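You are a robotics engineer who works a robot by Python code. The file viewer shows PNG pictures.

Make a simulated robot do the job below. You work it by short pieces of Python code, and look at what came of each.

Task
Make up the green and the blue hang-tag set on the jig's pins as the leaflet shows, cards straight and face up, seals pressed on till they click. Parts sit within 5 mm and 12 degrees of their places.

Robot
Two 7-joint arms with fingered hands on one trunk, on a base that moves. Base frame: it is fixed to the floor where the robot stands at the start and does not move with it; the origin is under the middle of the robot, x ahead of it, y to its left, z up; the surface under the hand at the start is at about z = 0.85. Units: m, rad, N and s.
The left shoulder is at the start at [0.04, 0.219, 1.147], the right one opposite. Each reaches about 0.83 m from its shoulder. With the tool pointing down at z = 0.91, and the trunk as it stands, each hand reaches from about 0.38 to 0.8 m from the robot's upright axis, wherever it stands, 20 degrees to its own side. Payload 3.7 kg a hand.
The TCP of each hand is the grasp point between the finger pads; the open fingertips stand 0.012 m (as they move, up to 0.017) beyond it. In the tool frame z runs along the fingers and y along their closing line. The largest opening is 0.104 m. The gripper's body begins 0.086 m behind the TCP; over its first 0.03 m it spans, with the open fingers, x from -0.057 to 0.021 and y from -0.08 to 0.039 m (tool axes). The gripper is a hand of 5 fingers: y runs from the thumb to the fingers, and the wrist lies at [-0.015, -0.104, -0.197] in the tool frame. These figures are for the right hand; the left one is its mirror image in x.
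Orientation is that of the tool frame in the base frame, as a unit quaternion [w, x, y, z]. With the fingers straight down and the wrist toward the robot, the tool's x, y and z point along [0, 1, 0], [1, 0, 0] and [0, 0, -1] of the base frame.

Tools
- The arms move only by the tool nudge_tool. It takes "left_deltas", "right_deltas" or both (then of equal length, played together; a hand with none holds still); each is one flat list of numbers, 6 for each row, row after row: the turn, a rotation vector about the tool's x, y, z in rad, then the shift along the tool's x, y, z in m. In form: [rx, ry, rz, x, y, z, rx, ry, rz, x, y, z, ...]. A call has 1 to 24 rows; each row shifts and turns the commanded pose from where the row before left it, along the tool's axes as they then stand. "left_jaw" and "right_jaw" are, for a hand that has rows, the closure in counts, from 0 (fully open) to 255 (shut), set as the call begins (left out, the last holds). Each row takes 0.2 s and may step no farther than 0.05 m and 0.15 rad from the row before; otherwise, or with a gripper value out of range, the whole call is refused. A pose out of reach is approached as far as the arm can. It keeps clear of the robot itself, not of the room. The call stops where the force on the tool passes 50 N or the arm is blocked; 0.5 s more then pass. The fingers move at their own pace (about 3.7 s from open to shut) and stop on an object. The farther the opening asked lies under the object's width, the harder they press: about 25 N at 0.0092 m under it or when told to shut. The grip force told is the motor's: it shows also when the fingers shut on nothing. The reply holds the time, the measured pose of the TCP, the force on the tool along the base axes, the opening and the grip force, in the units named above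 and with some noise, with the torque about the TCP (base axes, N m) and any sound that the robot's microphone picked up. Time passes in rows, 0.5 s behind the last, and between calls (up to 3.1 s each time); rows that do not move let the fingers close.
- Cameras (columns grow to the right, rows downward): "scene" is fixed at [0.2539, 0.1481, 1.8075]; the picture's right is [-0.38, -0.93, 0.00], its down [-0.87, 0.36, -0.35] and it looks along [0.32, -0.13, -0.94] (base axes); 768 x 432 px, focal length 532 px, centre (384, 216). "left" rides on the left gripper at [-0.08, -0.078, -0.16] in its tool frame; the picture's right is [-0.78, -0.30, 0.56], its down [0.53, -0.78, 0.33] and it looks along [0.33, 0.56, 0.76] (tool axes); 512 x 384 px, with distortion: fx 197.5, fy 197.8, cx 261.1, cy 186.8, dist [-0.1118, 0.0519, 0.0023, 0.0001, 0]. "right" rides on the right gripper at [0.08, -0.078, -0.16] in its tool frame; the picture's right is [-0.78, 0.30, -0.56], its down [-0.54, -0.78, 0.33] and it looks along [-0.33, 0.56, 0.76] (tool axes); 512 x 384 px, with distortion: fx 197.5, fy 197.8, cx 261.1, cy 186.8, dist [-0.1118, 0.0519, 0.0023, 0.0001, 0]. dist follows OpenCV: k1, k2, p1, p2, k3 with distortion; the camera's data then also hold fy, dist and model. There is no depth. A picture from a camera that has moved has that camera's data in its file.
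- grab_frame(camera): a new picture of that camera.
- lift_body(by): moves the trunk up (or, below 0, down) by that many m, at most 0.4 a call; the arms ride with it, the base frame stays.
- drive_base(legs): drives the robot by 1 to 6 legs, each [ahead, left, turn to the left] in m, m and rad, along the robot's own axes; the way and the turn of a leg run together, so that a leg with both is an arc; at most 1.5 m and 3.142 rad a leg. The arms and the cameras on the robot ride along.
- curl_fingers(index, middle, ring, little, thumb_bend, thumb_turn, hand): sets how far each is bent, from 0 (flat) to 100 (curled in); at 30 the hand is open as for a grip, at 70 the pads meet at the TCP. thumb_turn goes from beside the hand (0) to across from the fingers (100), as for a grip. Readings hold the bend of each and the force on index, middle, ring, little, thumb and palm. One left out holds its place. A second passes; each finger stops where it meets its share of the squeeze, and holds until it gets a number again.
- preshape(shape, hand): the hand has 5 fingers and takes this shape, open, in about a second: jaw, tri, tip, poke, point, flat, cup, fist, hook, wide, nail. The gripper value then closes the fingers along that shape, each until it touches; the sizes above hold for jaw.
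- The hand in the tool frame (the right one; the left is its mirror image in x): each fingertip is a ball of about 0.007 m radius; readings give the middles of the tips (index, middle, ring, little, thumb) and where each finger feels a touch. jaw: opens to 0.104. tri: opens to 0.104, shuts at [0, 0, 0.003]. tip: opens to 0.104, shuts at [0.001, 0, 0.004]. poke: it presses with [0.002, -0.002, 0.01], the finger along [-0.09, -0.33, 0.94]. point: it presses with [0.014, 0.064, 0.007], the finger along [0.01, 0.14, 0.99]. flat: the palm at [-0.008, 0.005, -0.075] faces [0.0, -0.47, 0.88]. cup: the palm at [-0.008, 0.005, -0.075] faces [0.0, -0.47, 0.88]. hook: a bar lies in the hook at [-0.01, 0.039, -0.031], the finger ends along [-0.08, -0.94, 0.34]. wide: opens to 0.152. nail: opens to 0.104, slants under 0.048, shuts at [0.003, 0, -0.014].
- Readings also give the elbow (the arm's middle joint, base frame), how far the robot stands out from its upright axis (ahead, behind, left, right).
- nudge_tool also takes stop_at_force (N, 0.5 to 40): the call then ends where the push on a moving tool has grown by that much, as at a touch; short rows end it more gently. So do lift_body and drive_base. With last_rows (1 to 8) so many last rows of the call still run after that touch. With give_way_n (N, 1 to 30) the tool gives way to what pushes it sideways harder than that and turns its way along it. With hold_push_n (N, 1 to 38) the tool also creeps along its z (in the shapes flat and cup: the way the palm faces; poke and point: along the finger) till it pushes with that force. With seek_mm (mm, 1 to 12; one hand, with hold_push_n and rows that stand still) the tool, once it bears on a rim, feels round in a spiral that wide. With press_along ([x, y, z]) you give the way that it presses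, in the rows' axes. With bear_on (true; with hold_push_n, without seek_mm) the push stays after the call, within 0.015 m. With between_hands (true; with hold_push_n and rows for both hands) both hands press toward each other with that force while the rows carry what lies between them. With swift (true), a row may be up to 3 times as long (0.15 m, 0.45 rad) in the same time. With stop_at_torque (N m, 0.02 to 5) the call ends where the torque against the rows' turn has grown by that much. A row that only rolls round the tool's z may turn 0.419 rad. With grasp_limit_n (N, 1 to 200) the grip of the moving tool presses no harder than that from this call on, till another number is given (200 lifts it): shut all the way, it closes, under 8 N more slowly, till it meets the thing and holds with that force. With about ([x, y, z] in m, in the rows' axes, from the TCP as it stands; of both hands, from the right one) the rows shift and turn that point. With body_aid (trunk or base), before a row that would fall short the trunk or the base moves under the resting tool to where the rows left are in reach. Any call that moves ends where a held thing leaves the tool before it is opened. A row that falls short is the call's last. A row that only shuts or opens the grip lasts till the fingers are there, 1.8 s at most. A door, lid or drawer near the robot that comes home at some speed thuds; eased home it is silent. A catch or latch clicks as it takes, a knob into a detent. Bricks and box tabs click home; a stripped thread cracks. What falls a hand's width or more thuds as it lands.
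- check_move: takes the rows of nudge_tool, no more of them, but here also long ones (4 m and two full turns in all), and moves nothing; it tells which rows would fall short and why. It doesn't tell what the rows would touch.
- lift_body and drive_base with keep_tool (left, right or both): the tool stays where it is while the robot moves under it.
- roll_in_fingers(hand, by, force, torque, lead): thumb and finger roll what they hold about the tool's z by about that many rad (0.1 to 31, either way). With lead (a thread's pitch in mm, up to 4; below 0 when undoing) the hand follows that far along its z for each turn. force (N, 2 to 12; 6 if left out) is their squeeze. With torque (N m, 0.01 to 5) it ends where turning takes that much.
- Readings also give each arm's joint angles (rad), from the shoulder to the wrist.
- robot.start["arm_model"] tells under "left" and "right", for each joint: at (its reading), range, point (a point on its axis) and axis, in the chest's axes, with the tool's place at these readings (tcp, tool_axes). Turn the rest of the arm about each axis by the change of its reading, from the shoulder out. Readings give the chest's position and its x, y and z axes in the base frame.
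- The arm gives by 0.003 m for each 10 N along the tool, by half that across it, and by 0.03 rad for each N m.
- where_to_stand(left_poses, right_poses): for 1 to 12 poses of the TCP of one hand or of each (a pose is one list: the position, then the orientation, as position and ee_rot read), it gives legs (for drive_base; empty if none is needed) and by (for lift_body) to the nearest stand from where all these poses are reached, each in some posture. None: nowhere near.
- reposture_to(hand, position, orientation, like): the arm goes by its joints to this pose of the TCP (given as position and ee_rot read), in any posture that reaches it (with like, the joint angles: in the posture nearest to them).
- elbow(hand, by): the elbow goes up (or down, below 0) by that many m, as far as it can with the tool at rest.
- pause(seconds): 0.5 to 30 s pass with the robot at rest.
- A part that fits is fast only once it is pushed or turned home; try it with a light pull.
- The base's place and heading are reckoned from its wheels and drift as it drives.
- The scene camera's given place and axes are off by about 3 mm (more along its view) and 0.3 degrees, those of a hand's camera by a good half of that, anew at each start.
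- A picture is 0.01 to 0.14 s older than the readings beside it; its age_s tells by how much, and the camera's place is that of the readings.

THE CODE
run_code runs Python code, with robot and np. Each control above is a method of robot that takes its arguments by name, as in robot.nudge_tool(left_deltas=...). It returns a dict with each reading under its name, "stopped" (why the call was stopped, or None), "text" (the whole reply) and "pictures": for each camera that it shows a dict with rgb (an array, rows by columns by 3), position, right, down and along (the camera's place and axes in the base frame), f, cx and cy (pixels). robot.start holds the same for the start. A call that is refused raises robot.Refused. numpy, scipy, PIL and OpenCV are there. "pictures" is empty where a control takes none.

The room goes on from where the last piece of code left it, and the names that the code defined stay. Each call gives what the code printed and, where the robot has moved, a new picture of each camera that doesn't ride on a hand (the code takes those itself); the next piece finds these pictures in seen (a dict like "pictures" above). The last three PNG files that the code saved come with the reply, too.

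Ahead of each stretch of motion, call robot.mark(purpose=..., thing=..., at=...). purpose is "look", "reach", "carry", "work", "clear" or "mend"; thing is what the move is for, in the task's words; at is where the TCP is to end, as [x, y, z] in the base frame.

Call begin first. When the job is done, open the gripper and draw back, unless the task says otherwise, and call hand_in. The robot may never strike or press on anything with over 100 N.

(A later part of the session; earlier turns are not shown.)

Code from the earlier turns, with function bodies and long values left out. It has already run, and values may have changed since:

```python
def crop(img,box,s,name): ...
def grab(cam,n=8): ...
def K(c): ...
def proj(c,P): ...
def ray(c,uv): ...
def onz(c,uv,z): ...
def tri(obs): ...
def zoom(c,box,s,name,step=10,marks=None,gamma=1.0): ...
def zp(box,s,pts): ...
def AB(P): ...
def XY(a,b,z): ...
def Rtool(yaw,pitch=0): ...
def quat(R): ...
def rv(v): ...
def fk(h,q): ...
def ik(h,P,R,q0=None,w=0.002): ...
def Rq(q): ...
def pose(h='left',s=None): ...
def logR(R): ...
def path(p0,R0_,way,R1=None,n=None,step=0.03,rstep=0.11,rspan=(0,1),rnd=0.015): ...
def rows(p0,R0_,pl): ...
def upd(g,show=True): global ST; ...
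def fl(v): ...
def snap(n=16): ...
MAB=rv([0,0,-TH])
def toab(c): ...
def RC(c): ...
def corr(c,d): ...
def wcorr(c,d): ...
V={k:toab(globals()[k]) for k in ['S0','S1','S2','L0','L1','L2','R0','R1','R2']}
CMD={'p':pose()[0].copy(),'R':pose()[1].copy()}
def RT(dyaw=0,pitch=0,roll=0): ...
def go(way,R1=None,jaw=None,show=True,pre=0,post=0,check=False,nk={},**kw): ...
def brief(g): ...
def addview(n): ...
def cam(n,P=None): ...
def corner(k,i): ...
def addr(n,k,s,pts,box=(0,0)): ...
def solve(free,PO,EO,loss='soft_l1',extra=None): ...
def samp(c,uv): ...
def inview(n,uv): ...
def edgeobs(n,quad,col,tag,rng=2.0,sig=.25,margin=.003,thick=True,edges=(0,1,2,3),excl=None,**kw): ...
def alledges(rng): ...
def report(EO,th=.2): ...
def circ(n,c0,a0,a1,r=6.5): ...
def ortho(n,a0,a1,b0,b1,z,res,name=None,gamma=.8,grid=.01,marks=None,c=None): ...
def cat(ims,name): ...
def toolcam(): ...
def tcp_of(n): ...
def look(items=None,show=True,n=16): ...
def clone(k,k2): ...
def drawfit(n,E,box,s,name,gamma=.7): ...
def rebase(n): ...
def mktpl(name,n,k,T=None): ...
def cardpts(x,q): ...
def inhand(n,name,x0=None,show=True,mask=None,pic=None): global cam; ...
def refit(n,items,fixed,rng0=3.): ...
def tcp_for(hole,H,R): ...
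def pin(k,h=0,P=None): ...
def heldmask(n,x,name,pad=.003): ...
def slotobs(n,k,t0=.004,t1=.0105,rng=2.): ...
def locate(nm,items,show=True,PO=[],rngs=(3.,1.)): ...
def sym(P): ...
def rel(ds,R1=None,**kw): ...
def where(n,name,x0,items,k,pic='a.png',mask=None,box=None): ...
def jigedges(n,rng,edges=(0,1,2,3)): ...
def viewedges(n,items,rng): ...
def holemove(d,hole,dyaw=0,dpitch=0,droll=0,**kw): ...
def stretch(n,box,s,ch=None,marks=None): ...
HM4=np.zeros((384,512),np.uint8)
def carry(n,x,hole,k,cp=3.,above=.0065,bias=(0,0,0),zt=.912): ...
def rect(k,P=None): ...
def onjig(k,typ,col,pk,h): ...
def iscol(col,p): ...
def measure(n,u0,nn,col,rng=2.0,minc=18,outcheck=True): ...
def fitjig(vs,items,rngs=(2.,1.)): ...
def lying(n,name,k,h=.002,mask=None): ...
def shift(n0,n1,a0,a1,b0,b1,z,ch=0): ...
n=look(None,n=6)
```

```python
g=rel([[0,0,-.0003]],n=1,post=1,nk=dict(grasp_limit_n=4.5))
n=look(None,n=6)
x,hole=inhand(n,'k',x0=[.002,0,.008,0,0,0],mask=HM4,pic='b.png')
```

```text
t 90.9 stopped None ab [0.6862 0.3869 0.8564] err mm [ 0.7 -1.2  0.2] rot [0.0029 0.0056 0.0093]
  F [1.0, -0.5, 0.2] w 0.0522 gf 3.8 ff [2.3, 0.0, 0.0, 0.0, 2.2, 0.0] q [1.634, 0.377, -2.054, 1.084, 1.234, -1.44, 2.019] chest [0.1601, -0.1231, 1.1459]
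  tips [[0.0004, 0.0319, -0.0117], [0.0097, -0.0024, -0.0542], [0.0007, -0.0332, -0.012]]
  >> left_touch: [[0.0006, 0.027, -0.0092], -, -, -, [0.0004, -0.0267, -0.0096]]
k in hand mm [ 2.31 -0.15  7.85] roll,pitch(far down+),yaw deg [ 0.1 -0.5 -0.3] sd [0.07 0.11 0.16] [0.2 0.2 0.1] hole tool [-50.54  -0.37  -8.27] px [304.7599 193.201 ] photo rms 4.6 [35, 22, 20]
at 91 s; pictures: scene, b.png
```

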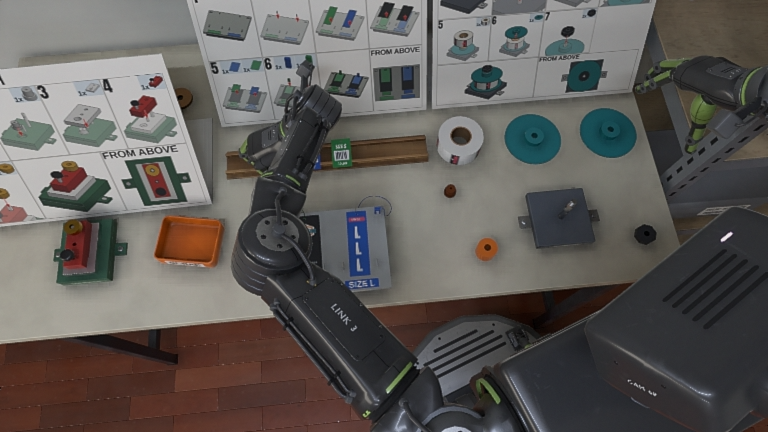

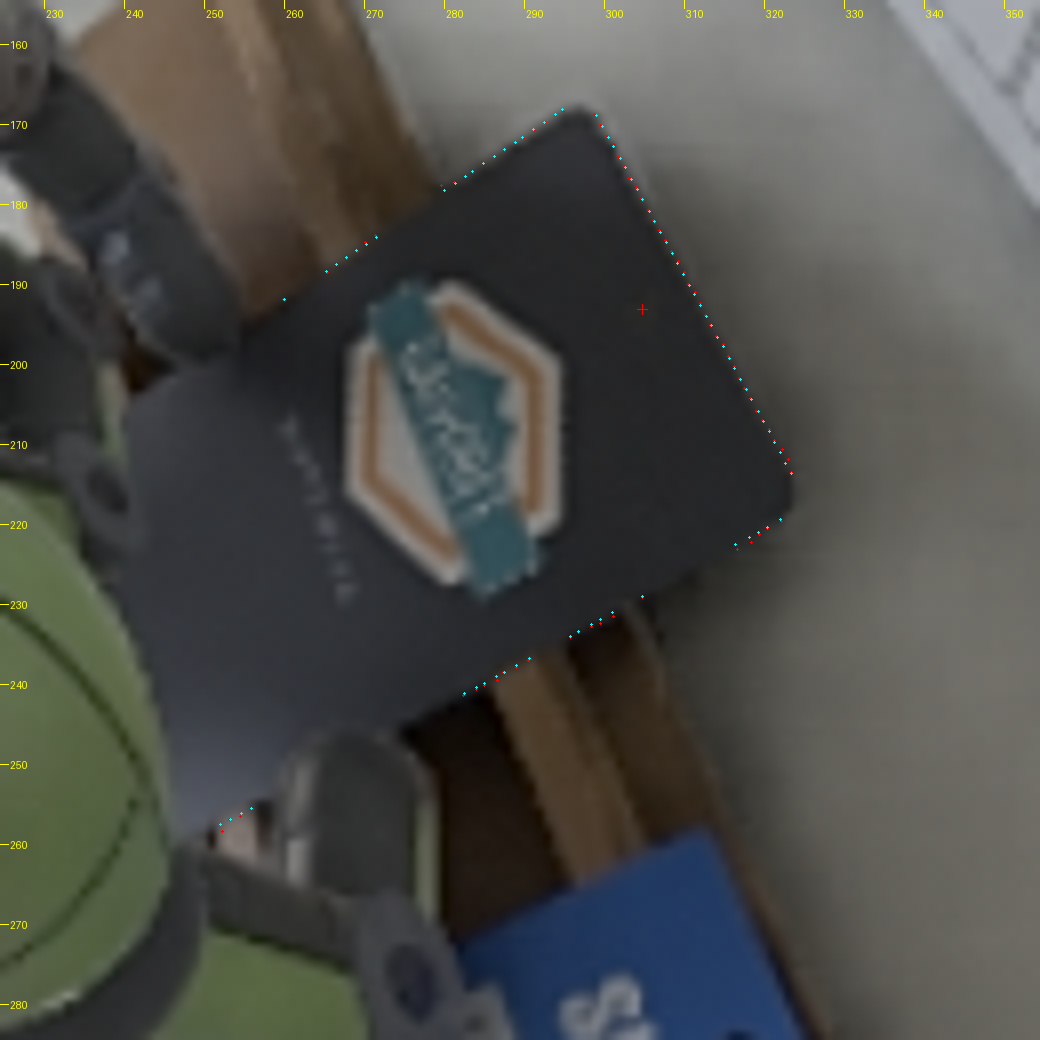

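```python
robot.mark(purpose='mend',thing='brand card for the blue set',at=fl(CMD['p']))
g=rel([[0,0,-.0003]],n=1,jaw=119,nk=dict(grasp_limit_n=3))
n=look(None,n=6)
x,hole=inhand(n,'k',x0=[.002,0,.008,0,0,0],mask=HM4,pic='b.png')
```

```text
t 91.6 stopped None ab [0.6862 0.3868 0.8561] err mm [ 0.7 -1.3  0.2] rot [0.0029 0.0056 0.0093]
  F [0.1, 0.0, 0.5] w 0.0543 gf 0.0 ff [0.4, 0.0, 0.0, 0.1, 0.5, 0.0] q [1.634, 0.375, -2.054, 1.082, 1.234, -1.438, 2.019] chest [0.1601, -0.1231, 1.1459]
  tips [[0.0004, 0.0327, -0.009], [0.0097, -0.0024, -0.0542], [0.001, -0.034, -0.01]]
  >> left_touch: [[-0.0002, 0.0269, -0.0089], -, -, -, [0.0008, -0.0271, -0.0097]]
k in hand mm [ 2.16 -0.1   7.91] roll,pitch(far down+),yaw deg [ 0.2 -0.6 -0.2] sd [0.07 0.11 0.16] [0.2 0.2 0.1] hole tool [-50.39  -0.23  -8.41] px [304.4775 193.1108] photo rms 4.7 [35, 22, 20]
at 92 s; pictures: scene, b.png
```

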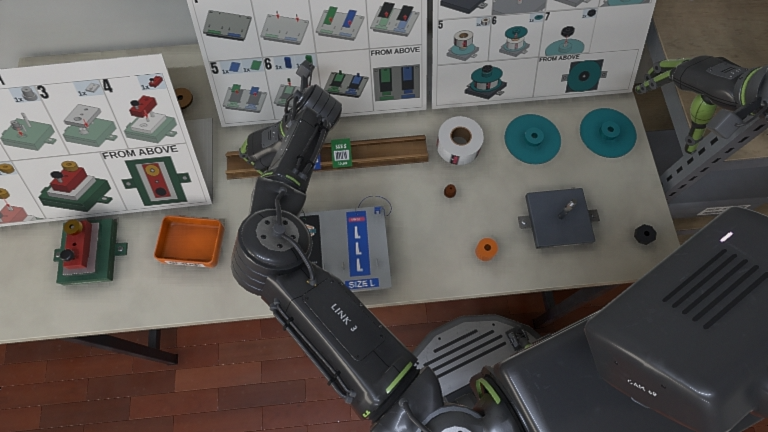

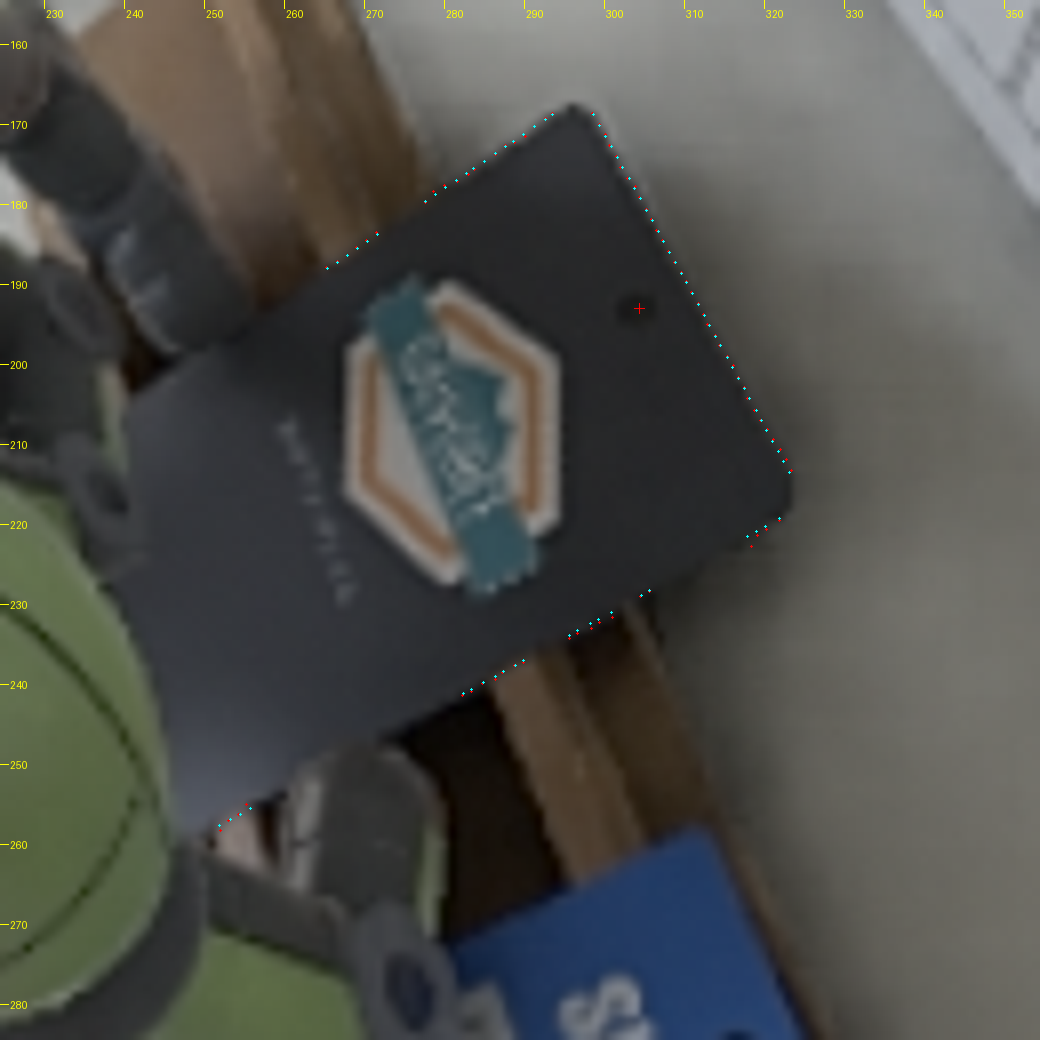

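```python
g=rel([[0,0,0]],n=1)
if max(g['left_finger forces'])<.25:
    g=rel([[0,0,-.0005]],n=1,post=2,jaw=255,nk=dict(grasp_limit_n=3))
n=look(None,n=6)
x,hole=inhand(n,'k',x0=[.002,0,.008,0,0,0],mask=HM4,pic='b.png')
```

```text
t 92.0 stopped None ab [0.6861 0.3868 0.856 ] err mm [ 0.6 -1.4  0.1] rot [0.0029 0.0056 0.0093]
  F [0.8, 0.0, 1.3] w 0.0547 gf 0.0 ff [0.5, 0.1, 0.0, 0.0, 0.3, 0.0] q [1.634, 0.375, -2.054, 1.082, 1.234, -1.438, 2.019] chest [0.1601, -0.123, 1.1459]
  tips [[0.0004, 0.0327, -0.009], [0.0097, -0.0024, -0.0542], [0.0015, -0.0355, -0.0095]]
  >> left_mean force: [0.12, -0.38, 0.62]
  >> left_touch: [[0.0002, 0.0268, -0.0097], -, -, -, -]
  >> right_mean force: [0.36, 0.0, 0.0]
k in hand mm [ 2.09 -0.27  8.2 ] roll,pitch(far down+),yaw deg [ 0.1 -0.6 -0.2] sd [0.07 0.11 0.16] [0.2 0.2 0.1] hole tool [-50.32  -0.47  -8.7 ] px [304.4024 193.2783] photo rms 4.7 [35, 22, 21]
at 92 s; pictures: scene, b.png
```

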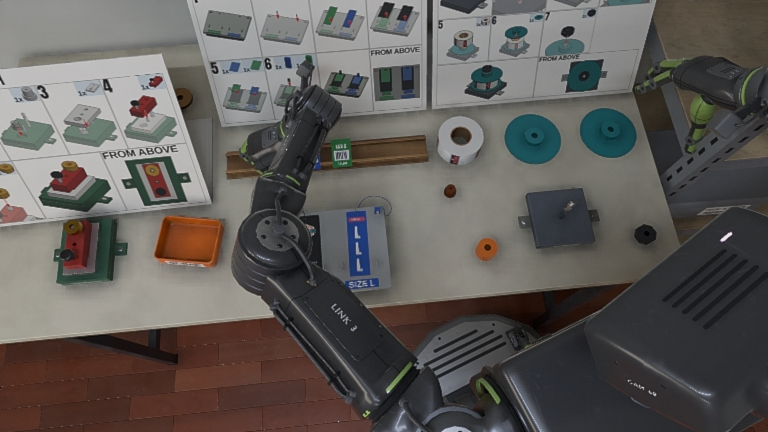

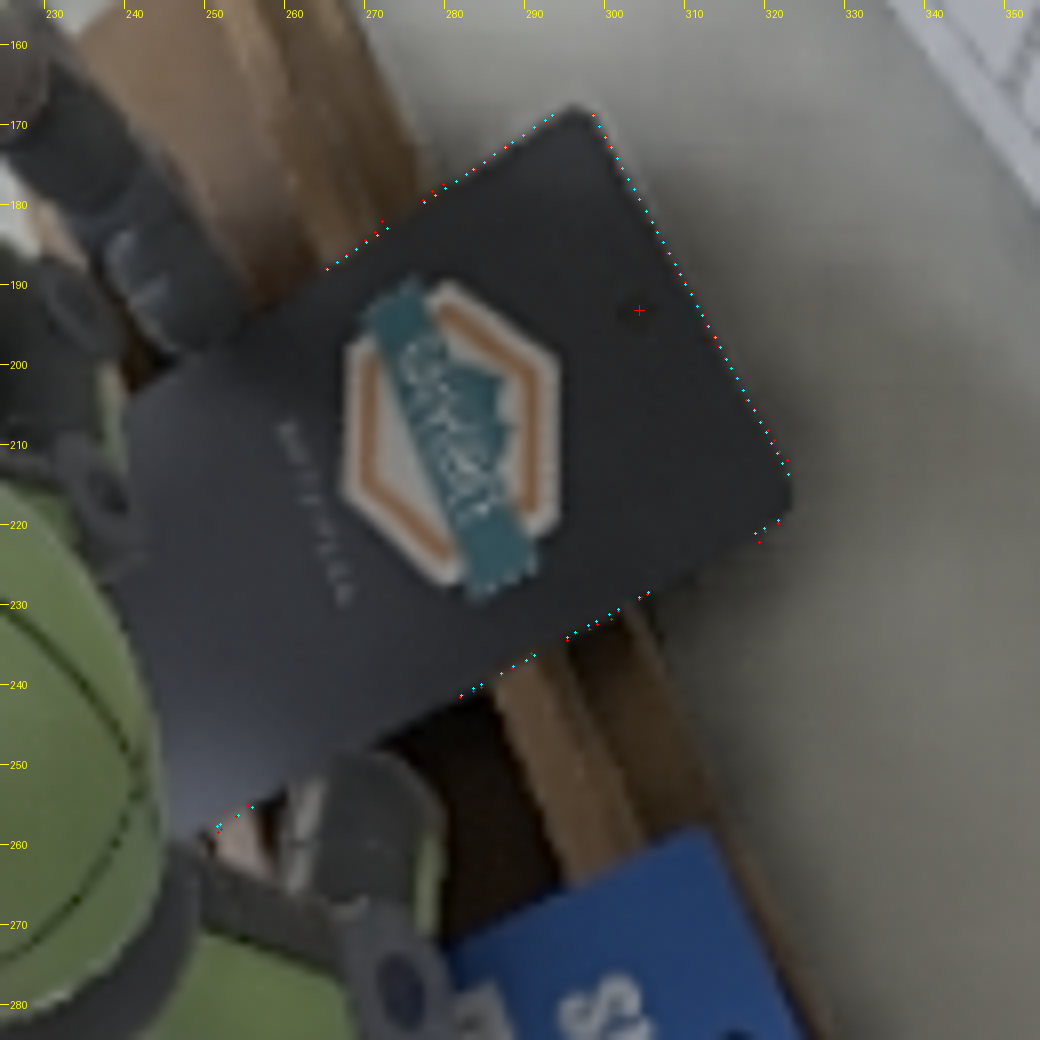

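```python
g=rel([[0,0,-.0005]],n=2,post=1,jaw=255,nk=dict(grasp_limit_n=3))
n=look(None,n=6)
x,hole=inhand(n,'k',x0=[.002,0,.008,0,0,0],mask=HM4,pic='b.png')
```

```text
t 93.3 stopped None ab [0.6849 0.3888 0.8556] err mm [-0.6  0.7  0.2] rot [0.0029 0.0056 0.0093]
  F [0.0, -0.2, 1.6] w 0.0524 gf 2.7 ff [2.4, 0.0, 0.0, 0.0, 2.2, 0.1] q [1.632, 0.379, -2.054, 1.086, 1.232, -1.438, 2.019] chest [0.16, -0.1232, 1.1459]
  tips [[-0.0006, 0.0324, -0.0108], [0.0088, -0.0032, -0.0531], [-0.0004, -0.0333, -0.0112]]
  >> left_touch: [[0.0001, 0.0269, -0.0091], -, -, -, [-0.0001, -0.0272, -0.0088]]
k in hand mm [3.14 0.08 8.56] roll,pitch(far down+),yaw deg [ 0.  -0.3 -0.2] sd [0.07 0.11 0.16] [0.2 0.2 0.1] hole tool [-51.37  -0.1   -8.81] px [305.2113 192.227 ] photo rms 4.7 [35, 24, 21]
at 93 s; pictures: scene, b.png
```

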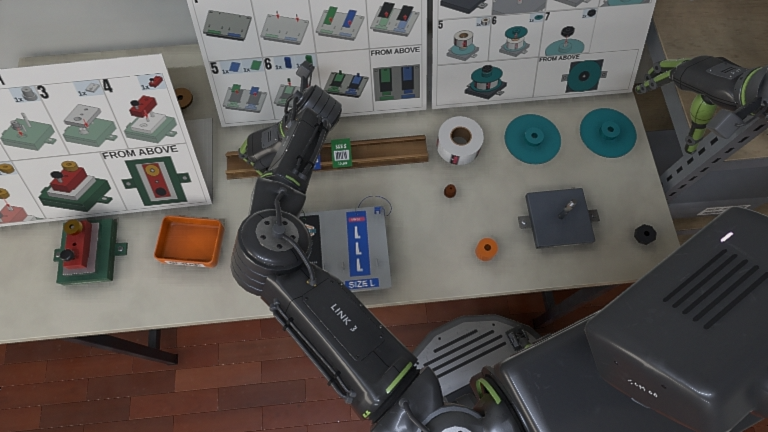

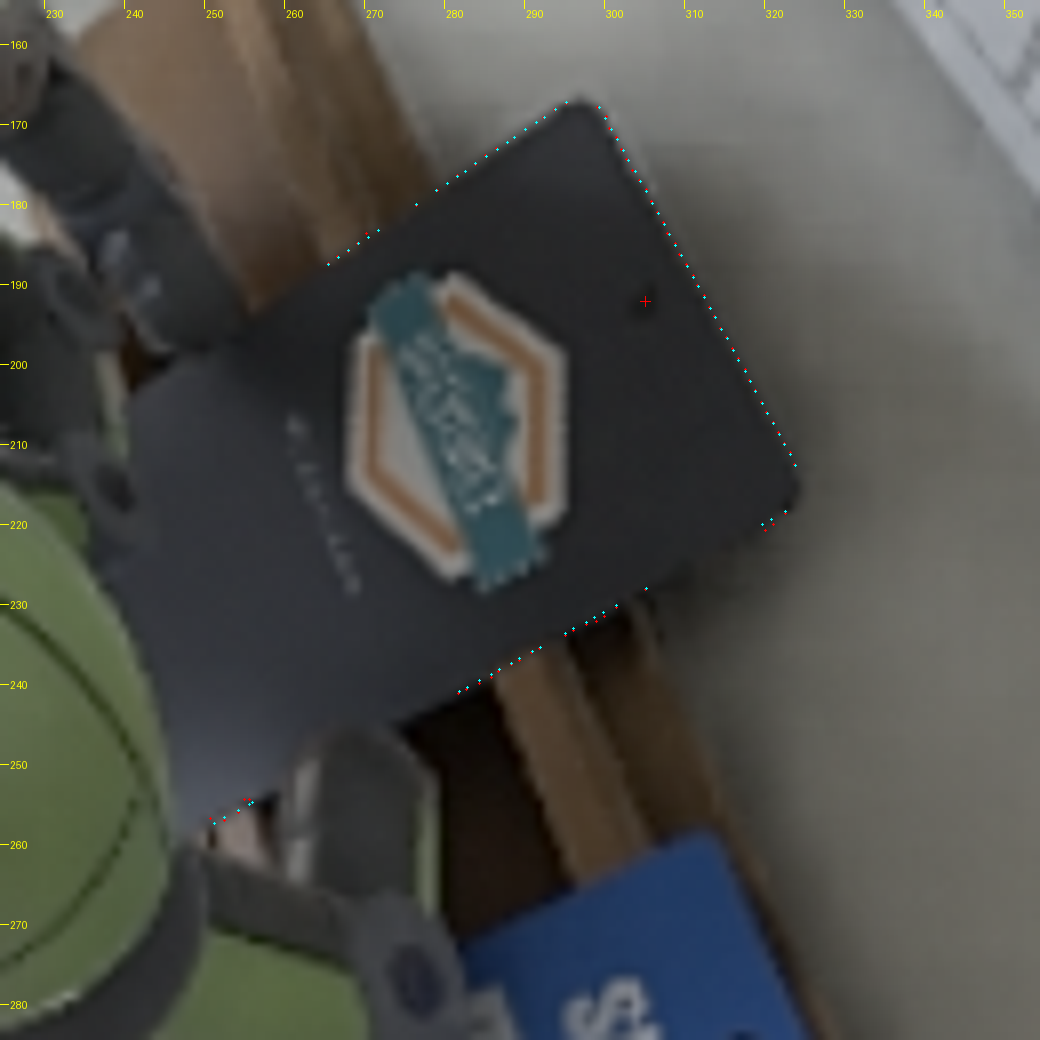

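```python
g=rel([[0.0005,0,.0014]],n=1,post=1,jaw=119)
n=look(None,n=6)
x,hole=inhand(n,'k',x0=[.003,0,.007,0,0,0],mask=HM4,pic='b.png')
```

```text
t 94.2 stopped None ab [0.6863 0.3881 0.8571] err mm [ 0.3 -0.1  0.3] rot [0.0029 0.0056 0.0093]
  F [-0.4, -0.5, 0.1] w 0.0548 gf 0.1 ff [0.1, 0.0, 0.0, 0.1, 0.2, 0.1] q [1.634, 0.379, -2.053, 1.082, 1.234, -1.44, 2.016] chest [0.1601, -0.123, 1.1459]
  tips [[-0.0003, 0.0338, -0.0094], [0.0088, -0.0032, -0.0531], [0.0003, -0.0353, -0.0091]]
k in hand mm [ 2.72 -0.01  7.07] roll,pitch(far down+),yaw deg [-0.  -0.5 -0.1] sd [0.06 0.1  0.16] [0.2 0.2 0.1] hole tool [-50.95  -0.11  -7.51] px [305.3795 192.974 ] photo rms 4.9 [35, 22, 18]
at 94 s; pictures: scene, b.png
```

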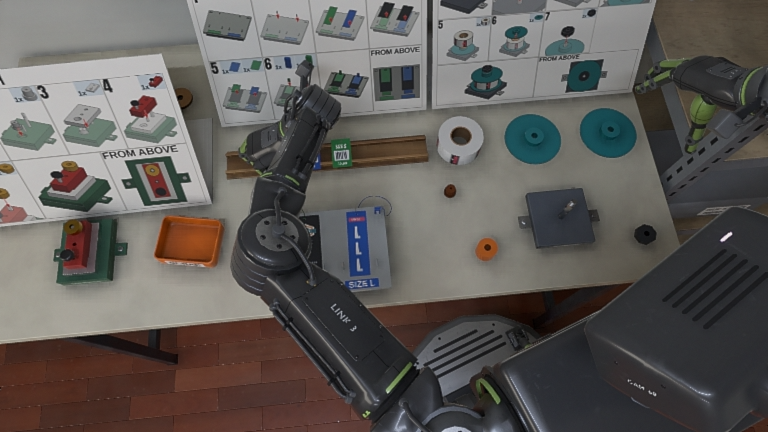

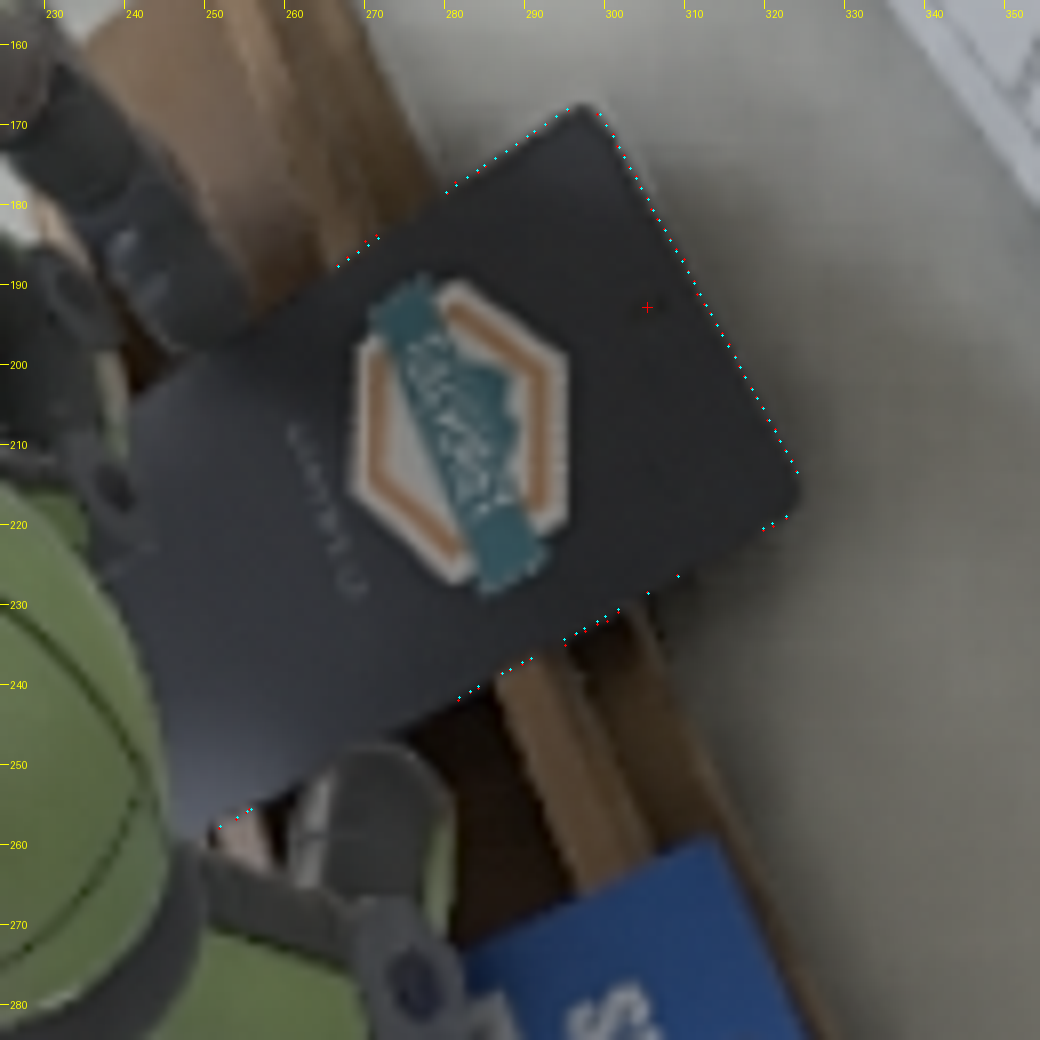

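```python
g=rel([[0,0,-.0012]],n=1,post=2,jaw=255,nk=dict(grasp_limit_n=3))
n=look(None,n=6)
x,hole=inhand(n,'k',x0=[.003,0,.008,0,0,0],mask=HM4,pic='b.png')
```

```text
t 95.5 stopped None ab [0.686  0.3881 0.8559] err mm [-0.  -0.   0.3] rot [0.0029 0.0056 0.0093]
  F [0.8, 0.1, 2.4] w 0.05 gf 3.9 ff [2.7, 0.0, 0.1, 0.1, 2.1, 0.0] q [1.632, 0.375, -2.053, 1.079, 1.232, -1.44, 2.018] chest [0.1599, -0.1231, 1.1459]
  tips [[-0.0011, 0.0307, -0.013], [0.0089, -0.0041, -0.0521], [0.0008, -0.0322, -0.0128]]
  >> left_mean force: [0.28, 0.15, 1.8]
  >> left_touch: [[-0.0011, 0.0271, -0.0093], -, -, -, [0.0002, -0.0274, -0.0091]]
  >> right_mean force: [-0.35, -0.07, -0.12]
k in hand mm [3.18 0.11 7.85] roll,pitch(far down+),yaw deg [ 0.1 -0.5 -0.2] sd [0.06 0.1  0.16] [0.2 0.2 0.1] hole tool [-51.41  -0.05  -8.24] px [305.4815 192.3722] photo rms 4.7 [35, 24, 23]
at 95 s; pictures: scene, b.png
```

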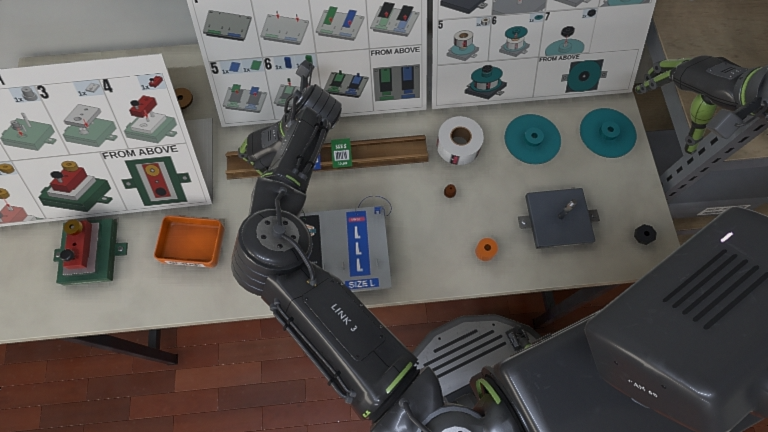

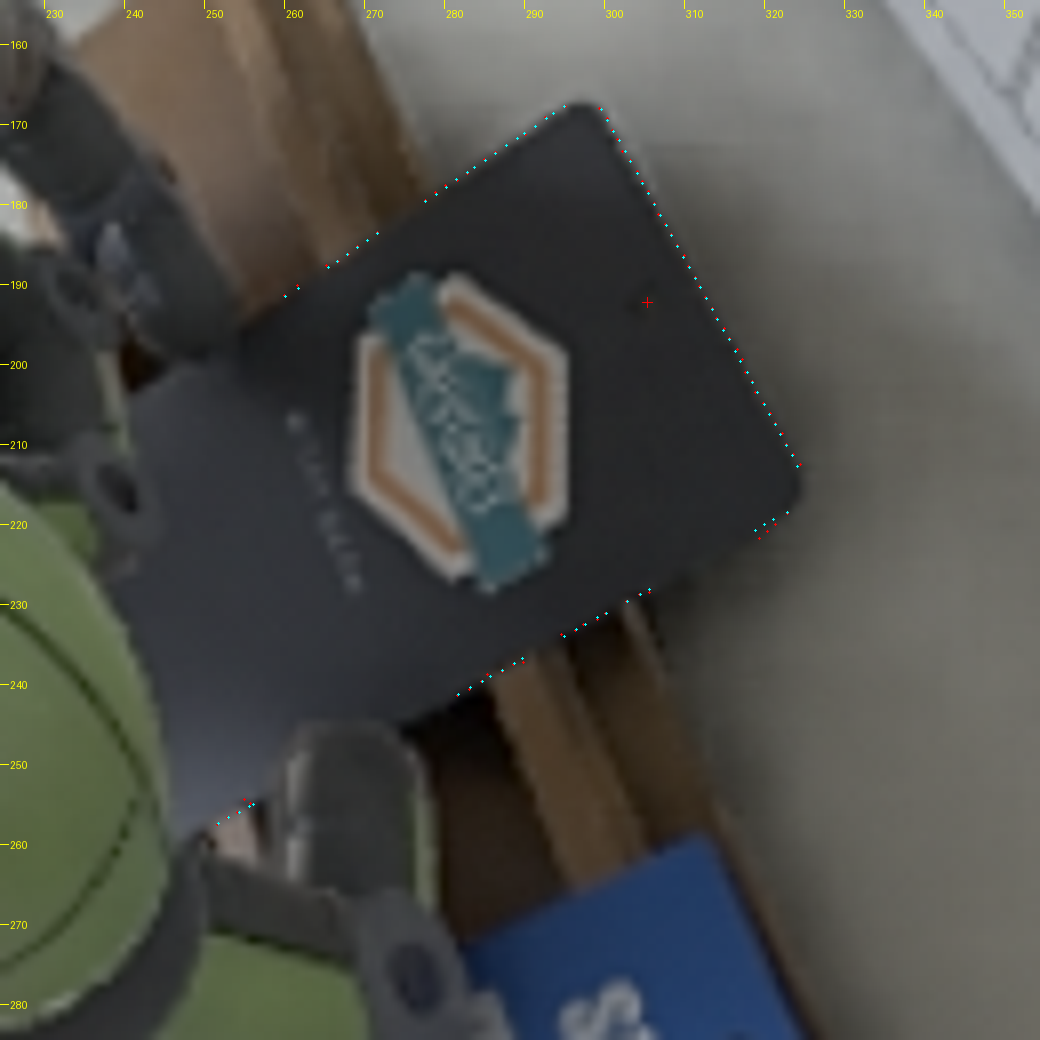

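```python
def steps(ds,jaw=None,nk={},show=True):
    pl=[];p=CMD['p'].copy()
    for d in ds: p=p+MAB.T@np.array(d,float); pl.append((p,CMD['R']))
    a=dict(nk)
    if jaw is not None: a['left_jaw']=int(jaw)
    g=upd(robot.nudge_tool(left_deltas=rows(CMD['p'],CMD['R'],pl),**a),False); CMD['p']=p
    if show: brief(g)
    if g['stopped']: CMD['p'],CMD['R']=pose()
    return g
robot.mark(purpose='carry',thing='brand card for the blue set',at=fl(XY(pin('b')[0]-.051,pin('b')[1],.877)))
g=steps([[0,0,z*1e-3] for z in (.6,.6,.6,.6,.6,.6,.8,1.5,2.5,2)])
n=look(['gt','J','@gk'],n=6)
x,hole=inhand(n,'k',x0=[.003,0,.007,0,0,0],mask=HM4,pic='b.png')
```

```text
t 98.0 stopped stopped in row 10 (left hand): the held thing left the tool; the commanded pose is now the measured one ab [0.6872 0.3884 0.8654] err mm [ 1.2  0.2 -0.6] rot [0.0029 0.0056 0.0093]
  F [0.4, 1.1, -0.2] w 0.0366 gf 0.0 ff [0.0, 0.0, 0.0, 0.1, 0.0, 0.0] q [1.649, 0.386, -2.044, 1.094, 1.236, -1.456, 2.009] chest [0.1602, -0.123, 1.1459]
  tips [[-0.0025, 0.0239, -0.0134], [0.0088, -0.0043, -0.0498], [-0.0003, -0.0265, -0.0152]]
  >> stopped in row 10 (left hand): the held thing left the tool; the commanded pose is now the measured one
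L58 e [-0.26  0.72  0.27  0.86 -0.37 -0.29] rms 0.47 143 tcp [686.09 387.24 865.5 ] -cmd [-1.09 -1.14  0.1 ] rot [ 0.0023 -0.0016 -0.0001]
k in hand mm [ 2.1   2.08 -2.36] roll,pitch(far down+),yaw deg [ 0.1 -0.1 -0.1] sd [0.07 0.11 0.17] [0.2 0.2 0.1] hole tool [-50.33   1.98   2.24] px [307.9366 194.8478] photo rms 4.3 [33, 19, 31]
at 99 s; pictures: scene, b.png
```

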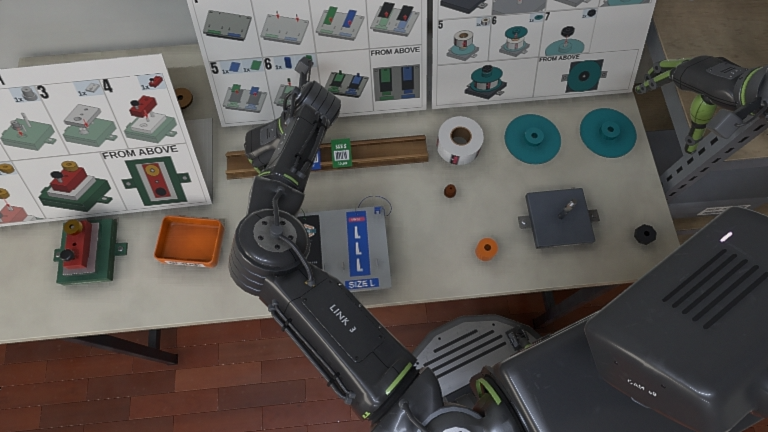

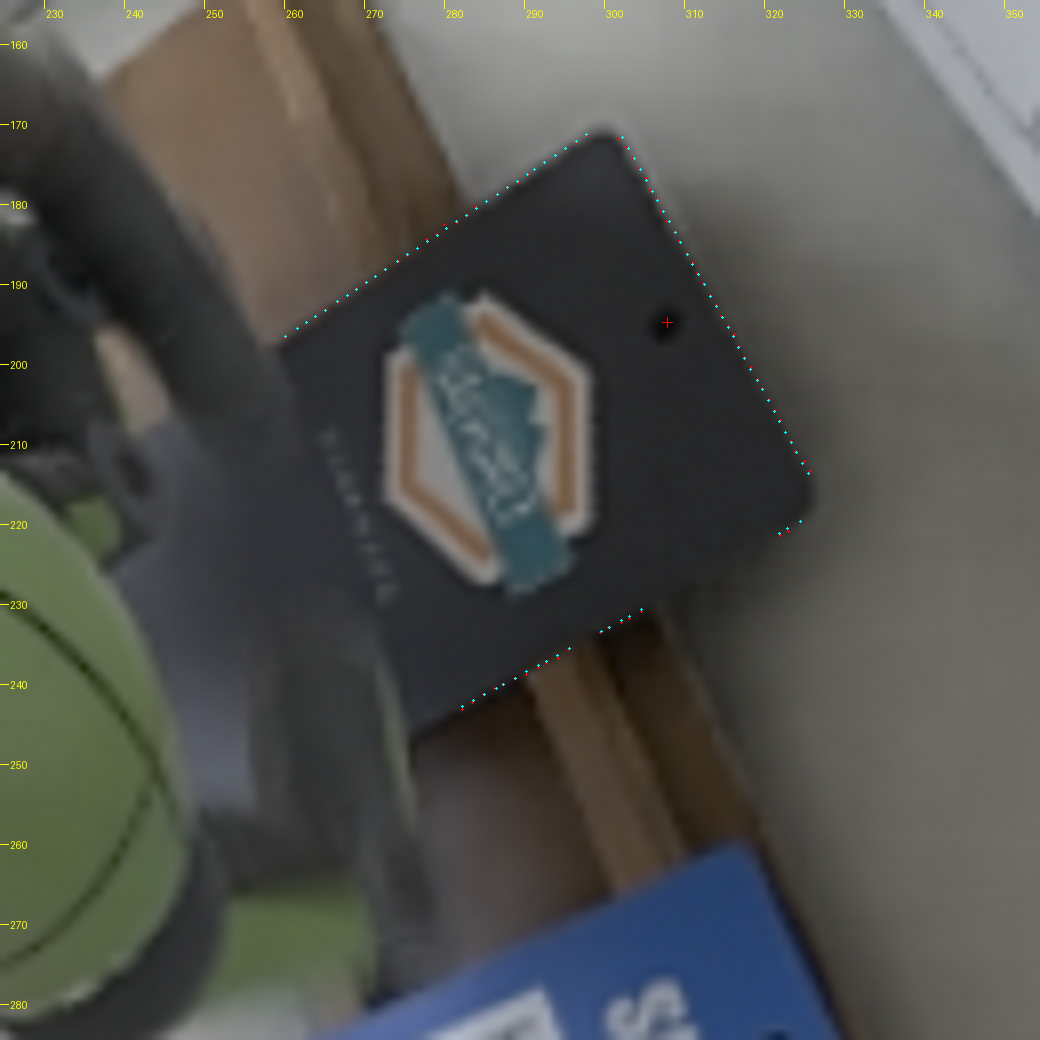

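```python
robot.mark(purpose='mend',thing='brand card for the blue set',at=fl(XY(.6865,.389,.856)))
g=steps([[0,0,0]]*7+[[0,.0012,0],[.0005,.0012,-.001]],jaw=121,nk=dict(grasp_limit_n=200))
if g['left_width']>.053:
    g=rel([[0,0,-.0076]],n=3,nk=dict(stop_at_force=3))
n=look(None,n=8)
x,hole=inhand(n,'k',x0=[.002,0,.006,0,0,0],mask=HM4,pic='b.png')
```

```text
t 101.7 stopped None ab [0.687  0.3891 0.8645] err mm [-0.7 -1.7  0.1] rot [0. 0. 0.]
  F [-0.2, 0.4, 0.1] w 0.054 gf 0.1 ff [0.0, 0.0, 0.1, 0.0, 0.0, 0.1] q [1.646, 0.384, -2.042, 1.08, 1.236, -1.45, 2.0] chest [0.1602, -0.123, 1.1459]
  tips [[-0.0002, 0.0336, -0.0092], [0.0089, -0.0036, -0.047], [-0.0004, -0.0354, -0.0102]]
t 102.6 stopped None ab [0.6878 0.3905 0.8577] err mm [ 0.1 -0.2  0.9] rot [ 0.0003  0.002  -0.    ]
  F [-1.1, -1.1, 0.4] w 0.054 gf 0.0 ff [0.0, 0.0, 0.0, 0.1, 0.1, 0.0] q [1.63, 0.379, -2.042, 1.072, 1.229, -1.442, 2.004] chest [0.1602, -0.123, 1.1459]
  tips [[-0.0002, 0.0336, -0.0092], [0.0089, -0.0036, -0.047], [-0.0004, -0.0354, -0.0102]]
k in hand mm [ 1.13 -0.73  6.34] roll,pitch(far down+),yaw deg [ 0.  -0.1  0.1] sd [0.07 0.12 0.17] [0.2 0.2 0.1] hole tool [-49.36  -0.66  -6.44] px [304.5565 194.8505] photo rms 4.6 [35, 17, 20]
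at 103 s; pictures: scene, b.png
```

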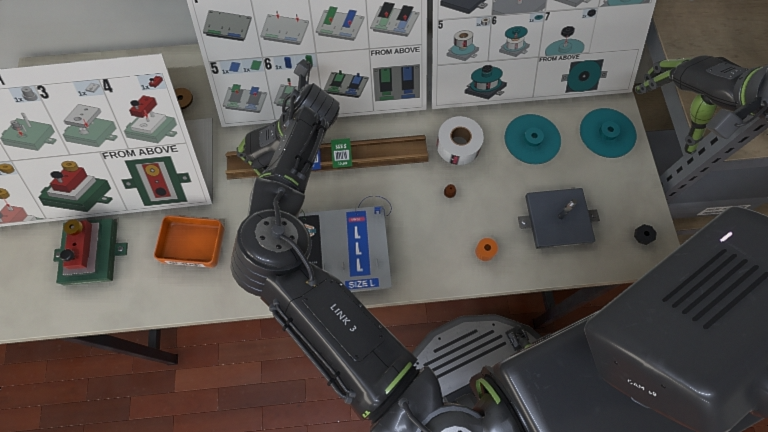

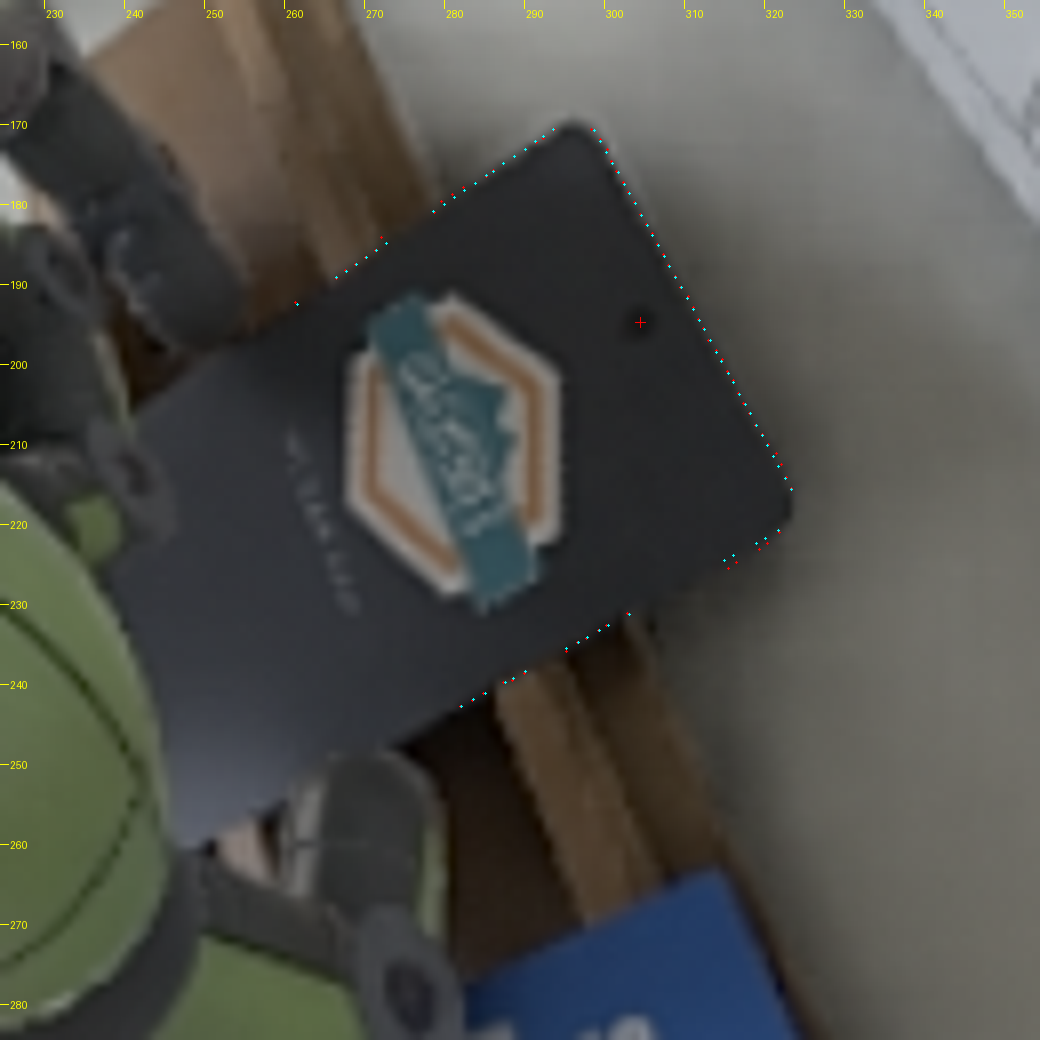

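```python
g=steps([[0,-.0004,0]],jaw=134,nk=dict(grasp_limit_n=5))
n=look(None,n=6)
x,hole=inhand(n,'k',x0=x,mask=HM4,pic='b.png')
```

```text
t 103.5 stopped None ab [0.6866 0.3901 0.8584] err mm [-1.  -0.3  1.6] rot [0. 0. 0.]
  F [0.1, 0.3, 2.2] w 0.0532 gf 5.3 ff [2.2, 0.0, 0.0, 0.0, 2.0, 0.1] q [1.63, 0.38, -2.042, 1.075, 1.227, -1.442, 2.007] chest [0.1599, -0.1231, 1.1459]
  tips [[-0.0008, 0.0315, -0.01], [0.008, -0.0045, -0.0505], [-0.0001, -0.0318, -0.0114]]
  >> left_touch: [[-0.0007, 0.0269, -0.0071], -, -, -, [-0.0003, -0.0271, -0.0062]]
k in hand mm [1.72 0.22 5.44] roll,pitch(far down+),yaw deg [ 0.1 -0.5  0.2] sd [0.07 0.12 0.18] [0.2 0.2 0.1] hole tool [-49.95   0.36  -5.84] px [304.9043 193.7589] photo rms 4.4 [34, 20, 22]
at 104 s; pictures: scene, b.png
```

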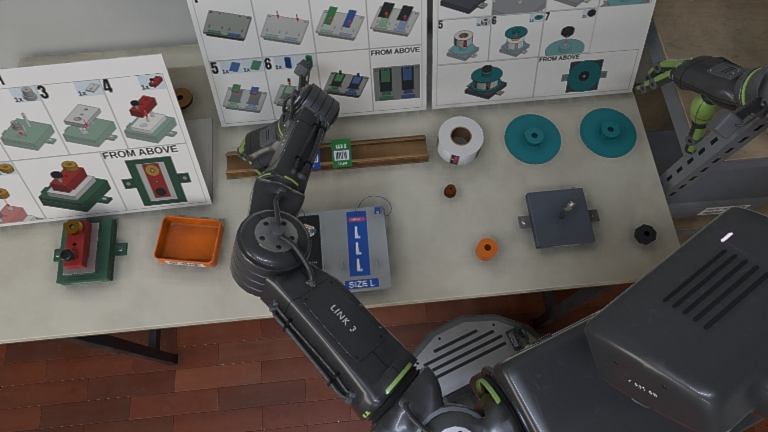

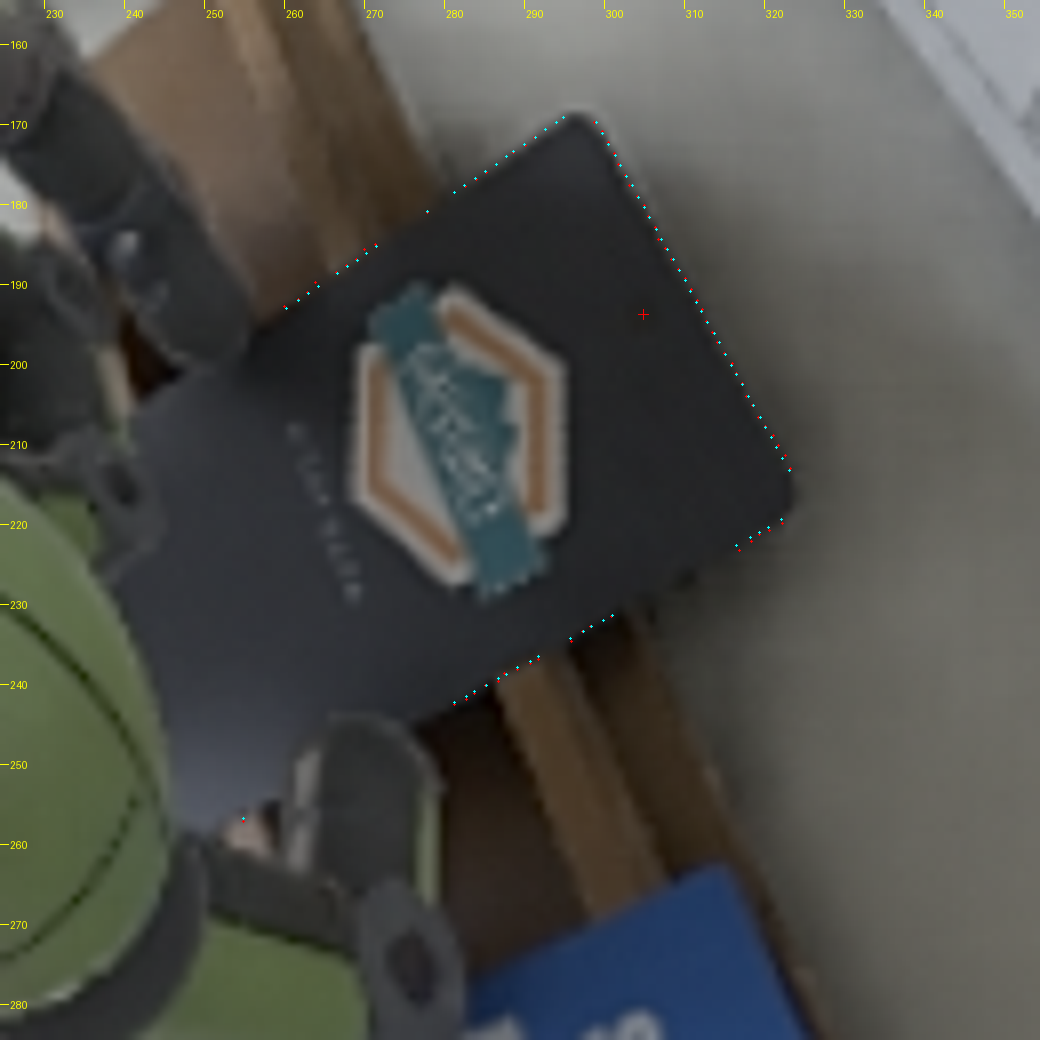

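```python
g=steps([[0,0,.0005],[0,0,.0035]],jaw=119)
g=steps([[0,0,0]],jaw=134)
n=look(None,n=8)
x,hole=inhand(n,'k',x0=x-[0,0,.003,0,0,0],mask=HM4,pic='b.png')
```

```text
t 104.4 stopped None ab [0.6861 0.3903 0.861 ] err mm [-1.6 -0.   0.2] rot [0. 0. 0.]
  F [0.4, 0.1, -0.3] w 0.055 gf 0.1 ff [0.0, 0.0, 0.0, 0.1, 0.0, 0.1] q [1.637, 0.386, -2.04, 1.08, 1.227, -1.449, 2.004] chest [0.1601, -0.123, 1.1459]
  tips [[-0.001, 0.032, -0.0076], [0.008, -0.0045, -0.0505], [-0.0013, -0.033, -0.0091]]
t 106.2 stopped stopped in row 1 (left hand): the held thing left the tool; the commanded pose is now the measured one ab [0.6865 0.3903 0.8613] err mm [-1.2 -0.1  0.5] rot [0. 0. 0.]
  F [-0.8, 0.2, -0.8] w 0.0496 gf 0.0 ff [0.0, 0.0, 0.0, 0.1, 0.0, 0.0] q [1.637, 0.384, -2.04, 1.079, 1.229, -1.449, 2.002] chest [0.1602, -0.123, 1.1459]
  tips [[-0.0009, 0.0324, -0.0126], [0.0088, -0.0044, -0.0469], [0.0006, -0.0315, -0.0127]]
  >> left_mean force: [-0.16, 0.05, 0.2]
  >> right_mean force: [0.16, 0.17, 0.07]
  >> stopped in row 1 (left hand): the held thing left the tool; the commanded pose is now the measured one
k in hand mm [1.21 0.72 1.96] roll,pitch(far down+),yaw deg [ 0.1 -0.5 -0.2] sd [0.07 0.12 0.18] [0.2 0.2 0.1] hole tool [-49.44   0.56  -2.38] px [305.8239 195.0914] photo rms 4.5 [34, 18, 28]
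at 106 s; pictures: scene, b.png
```

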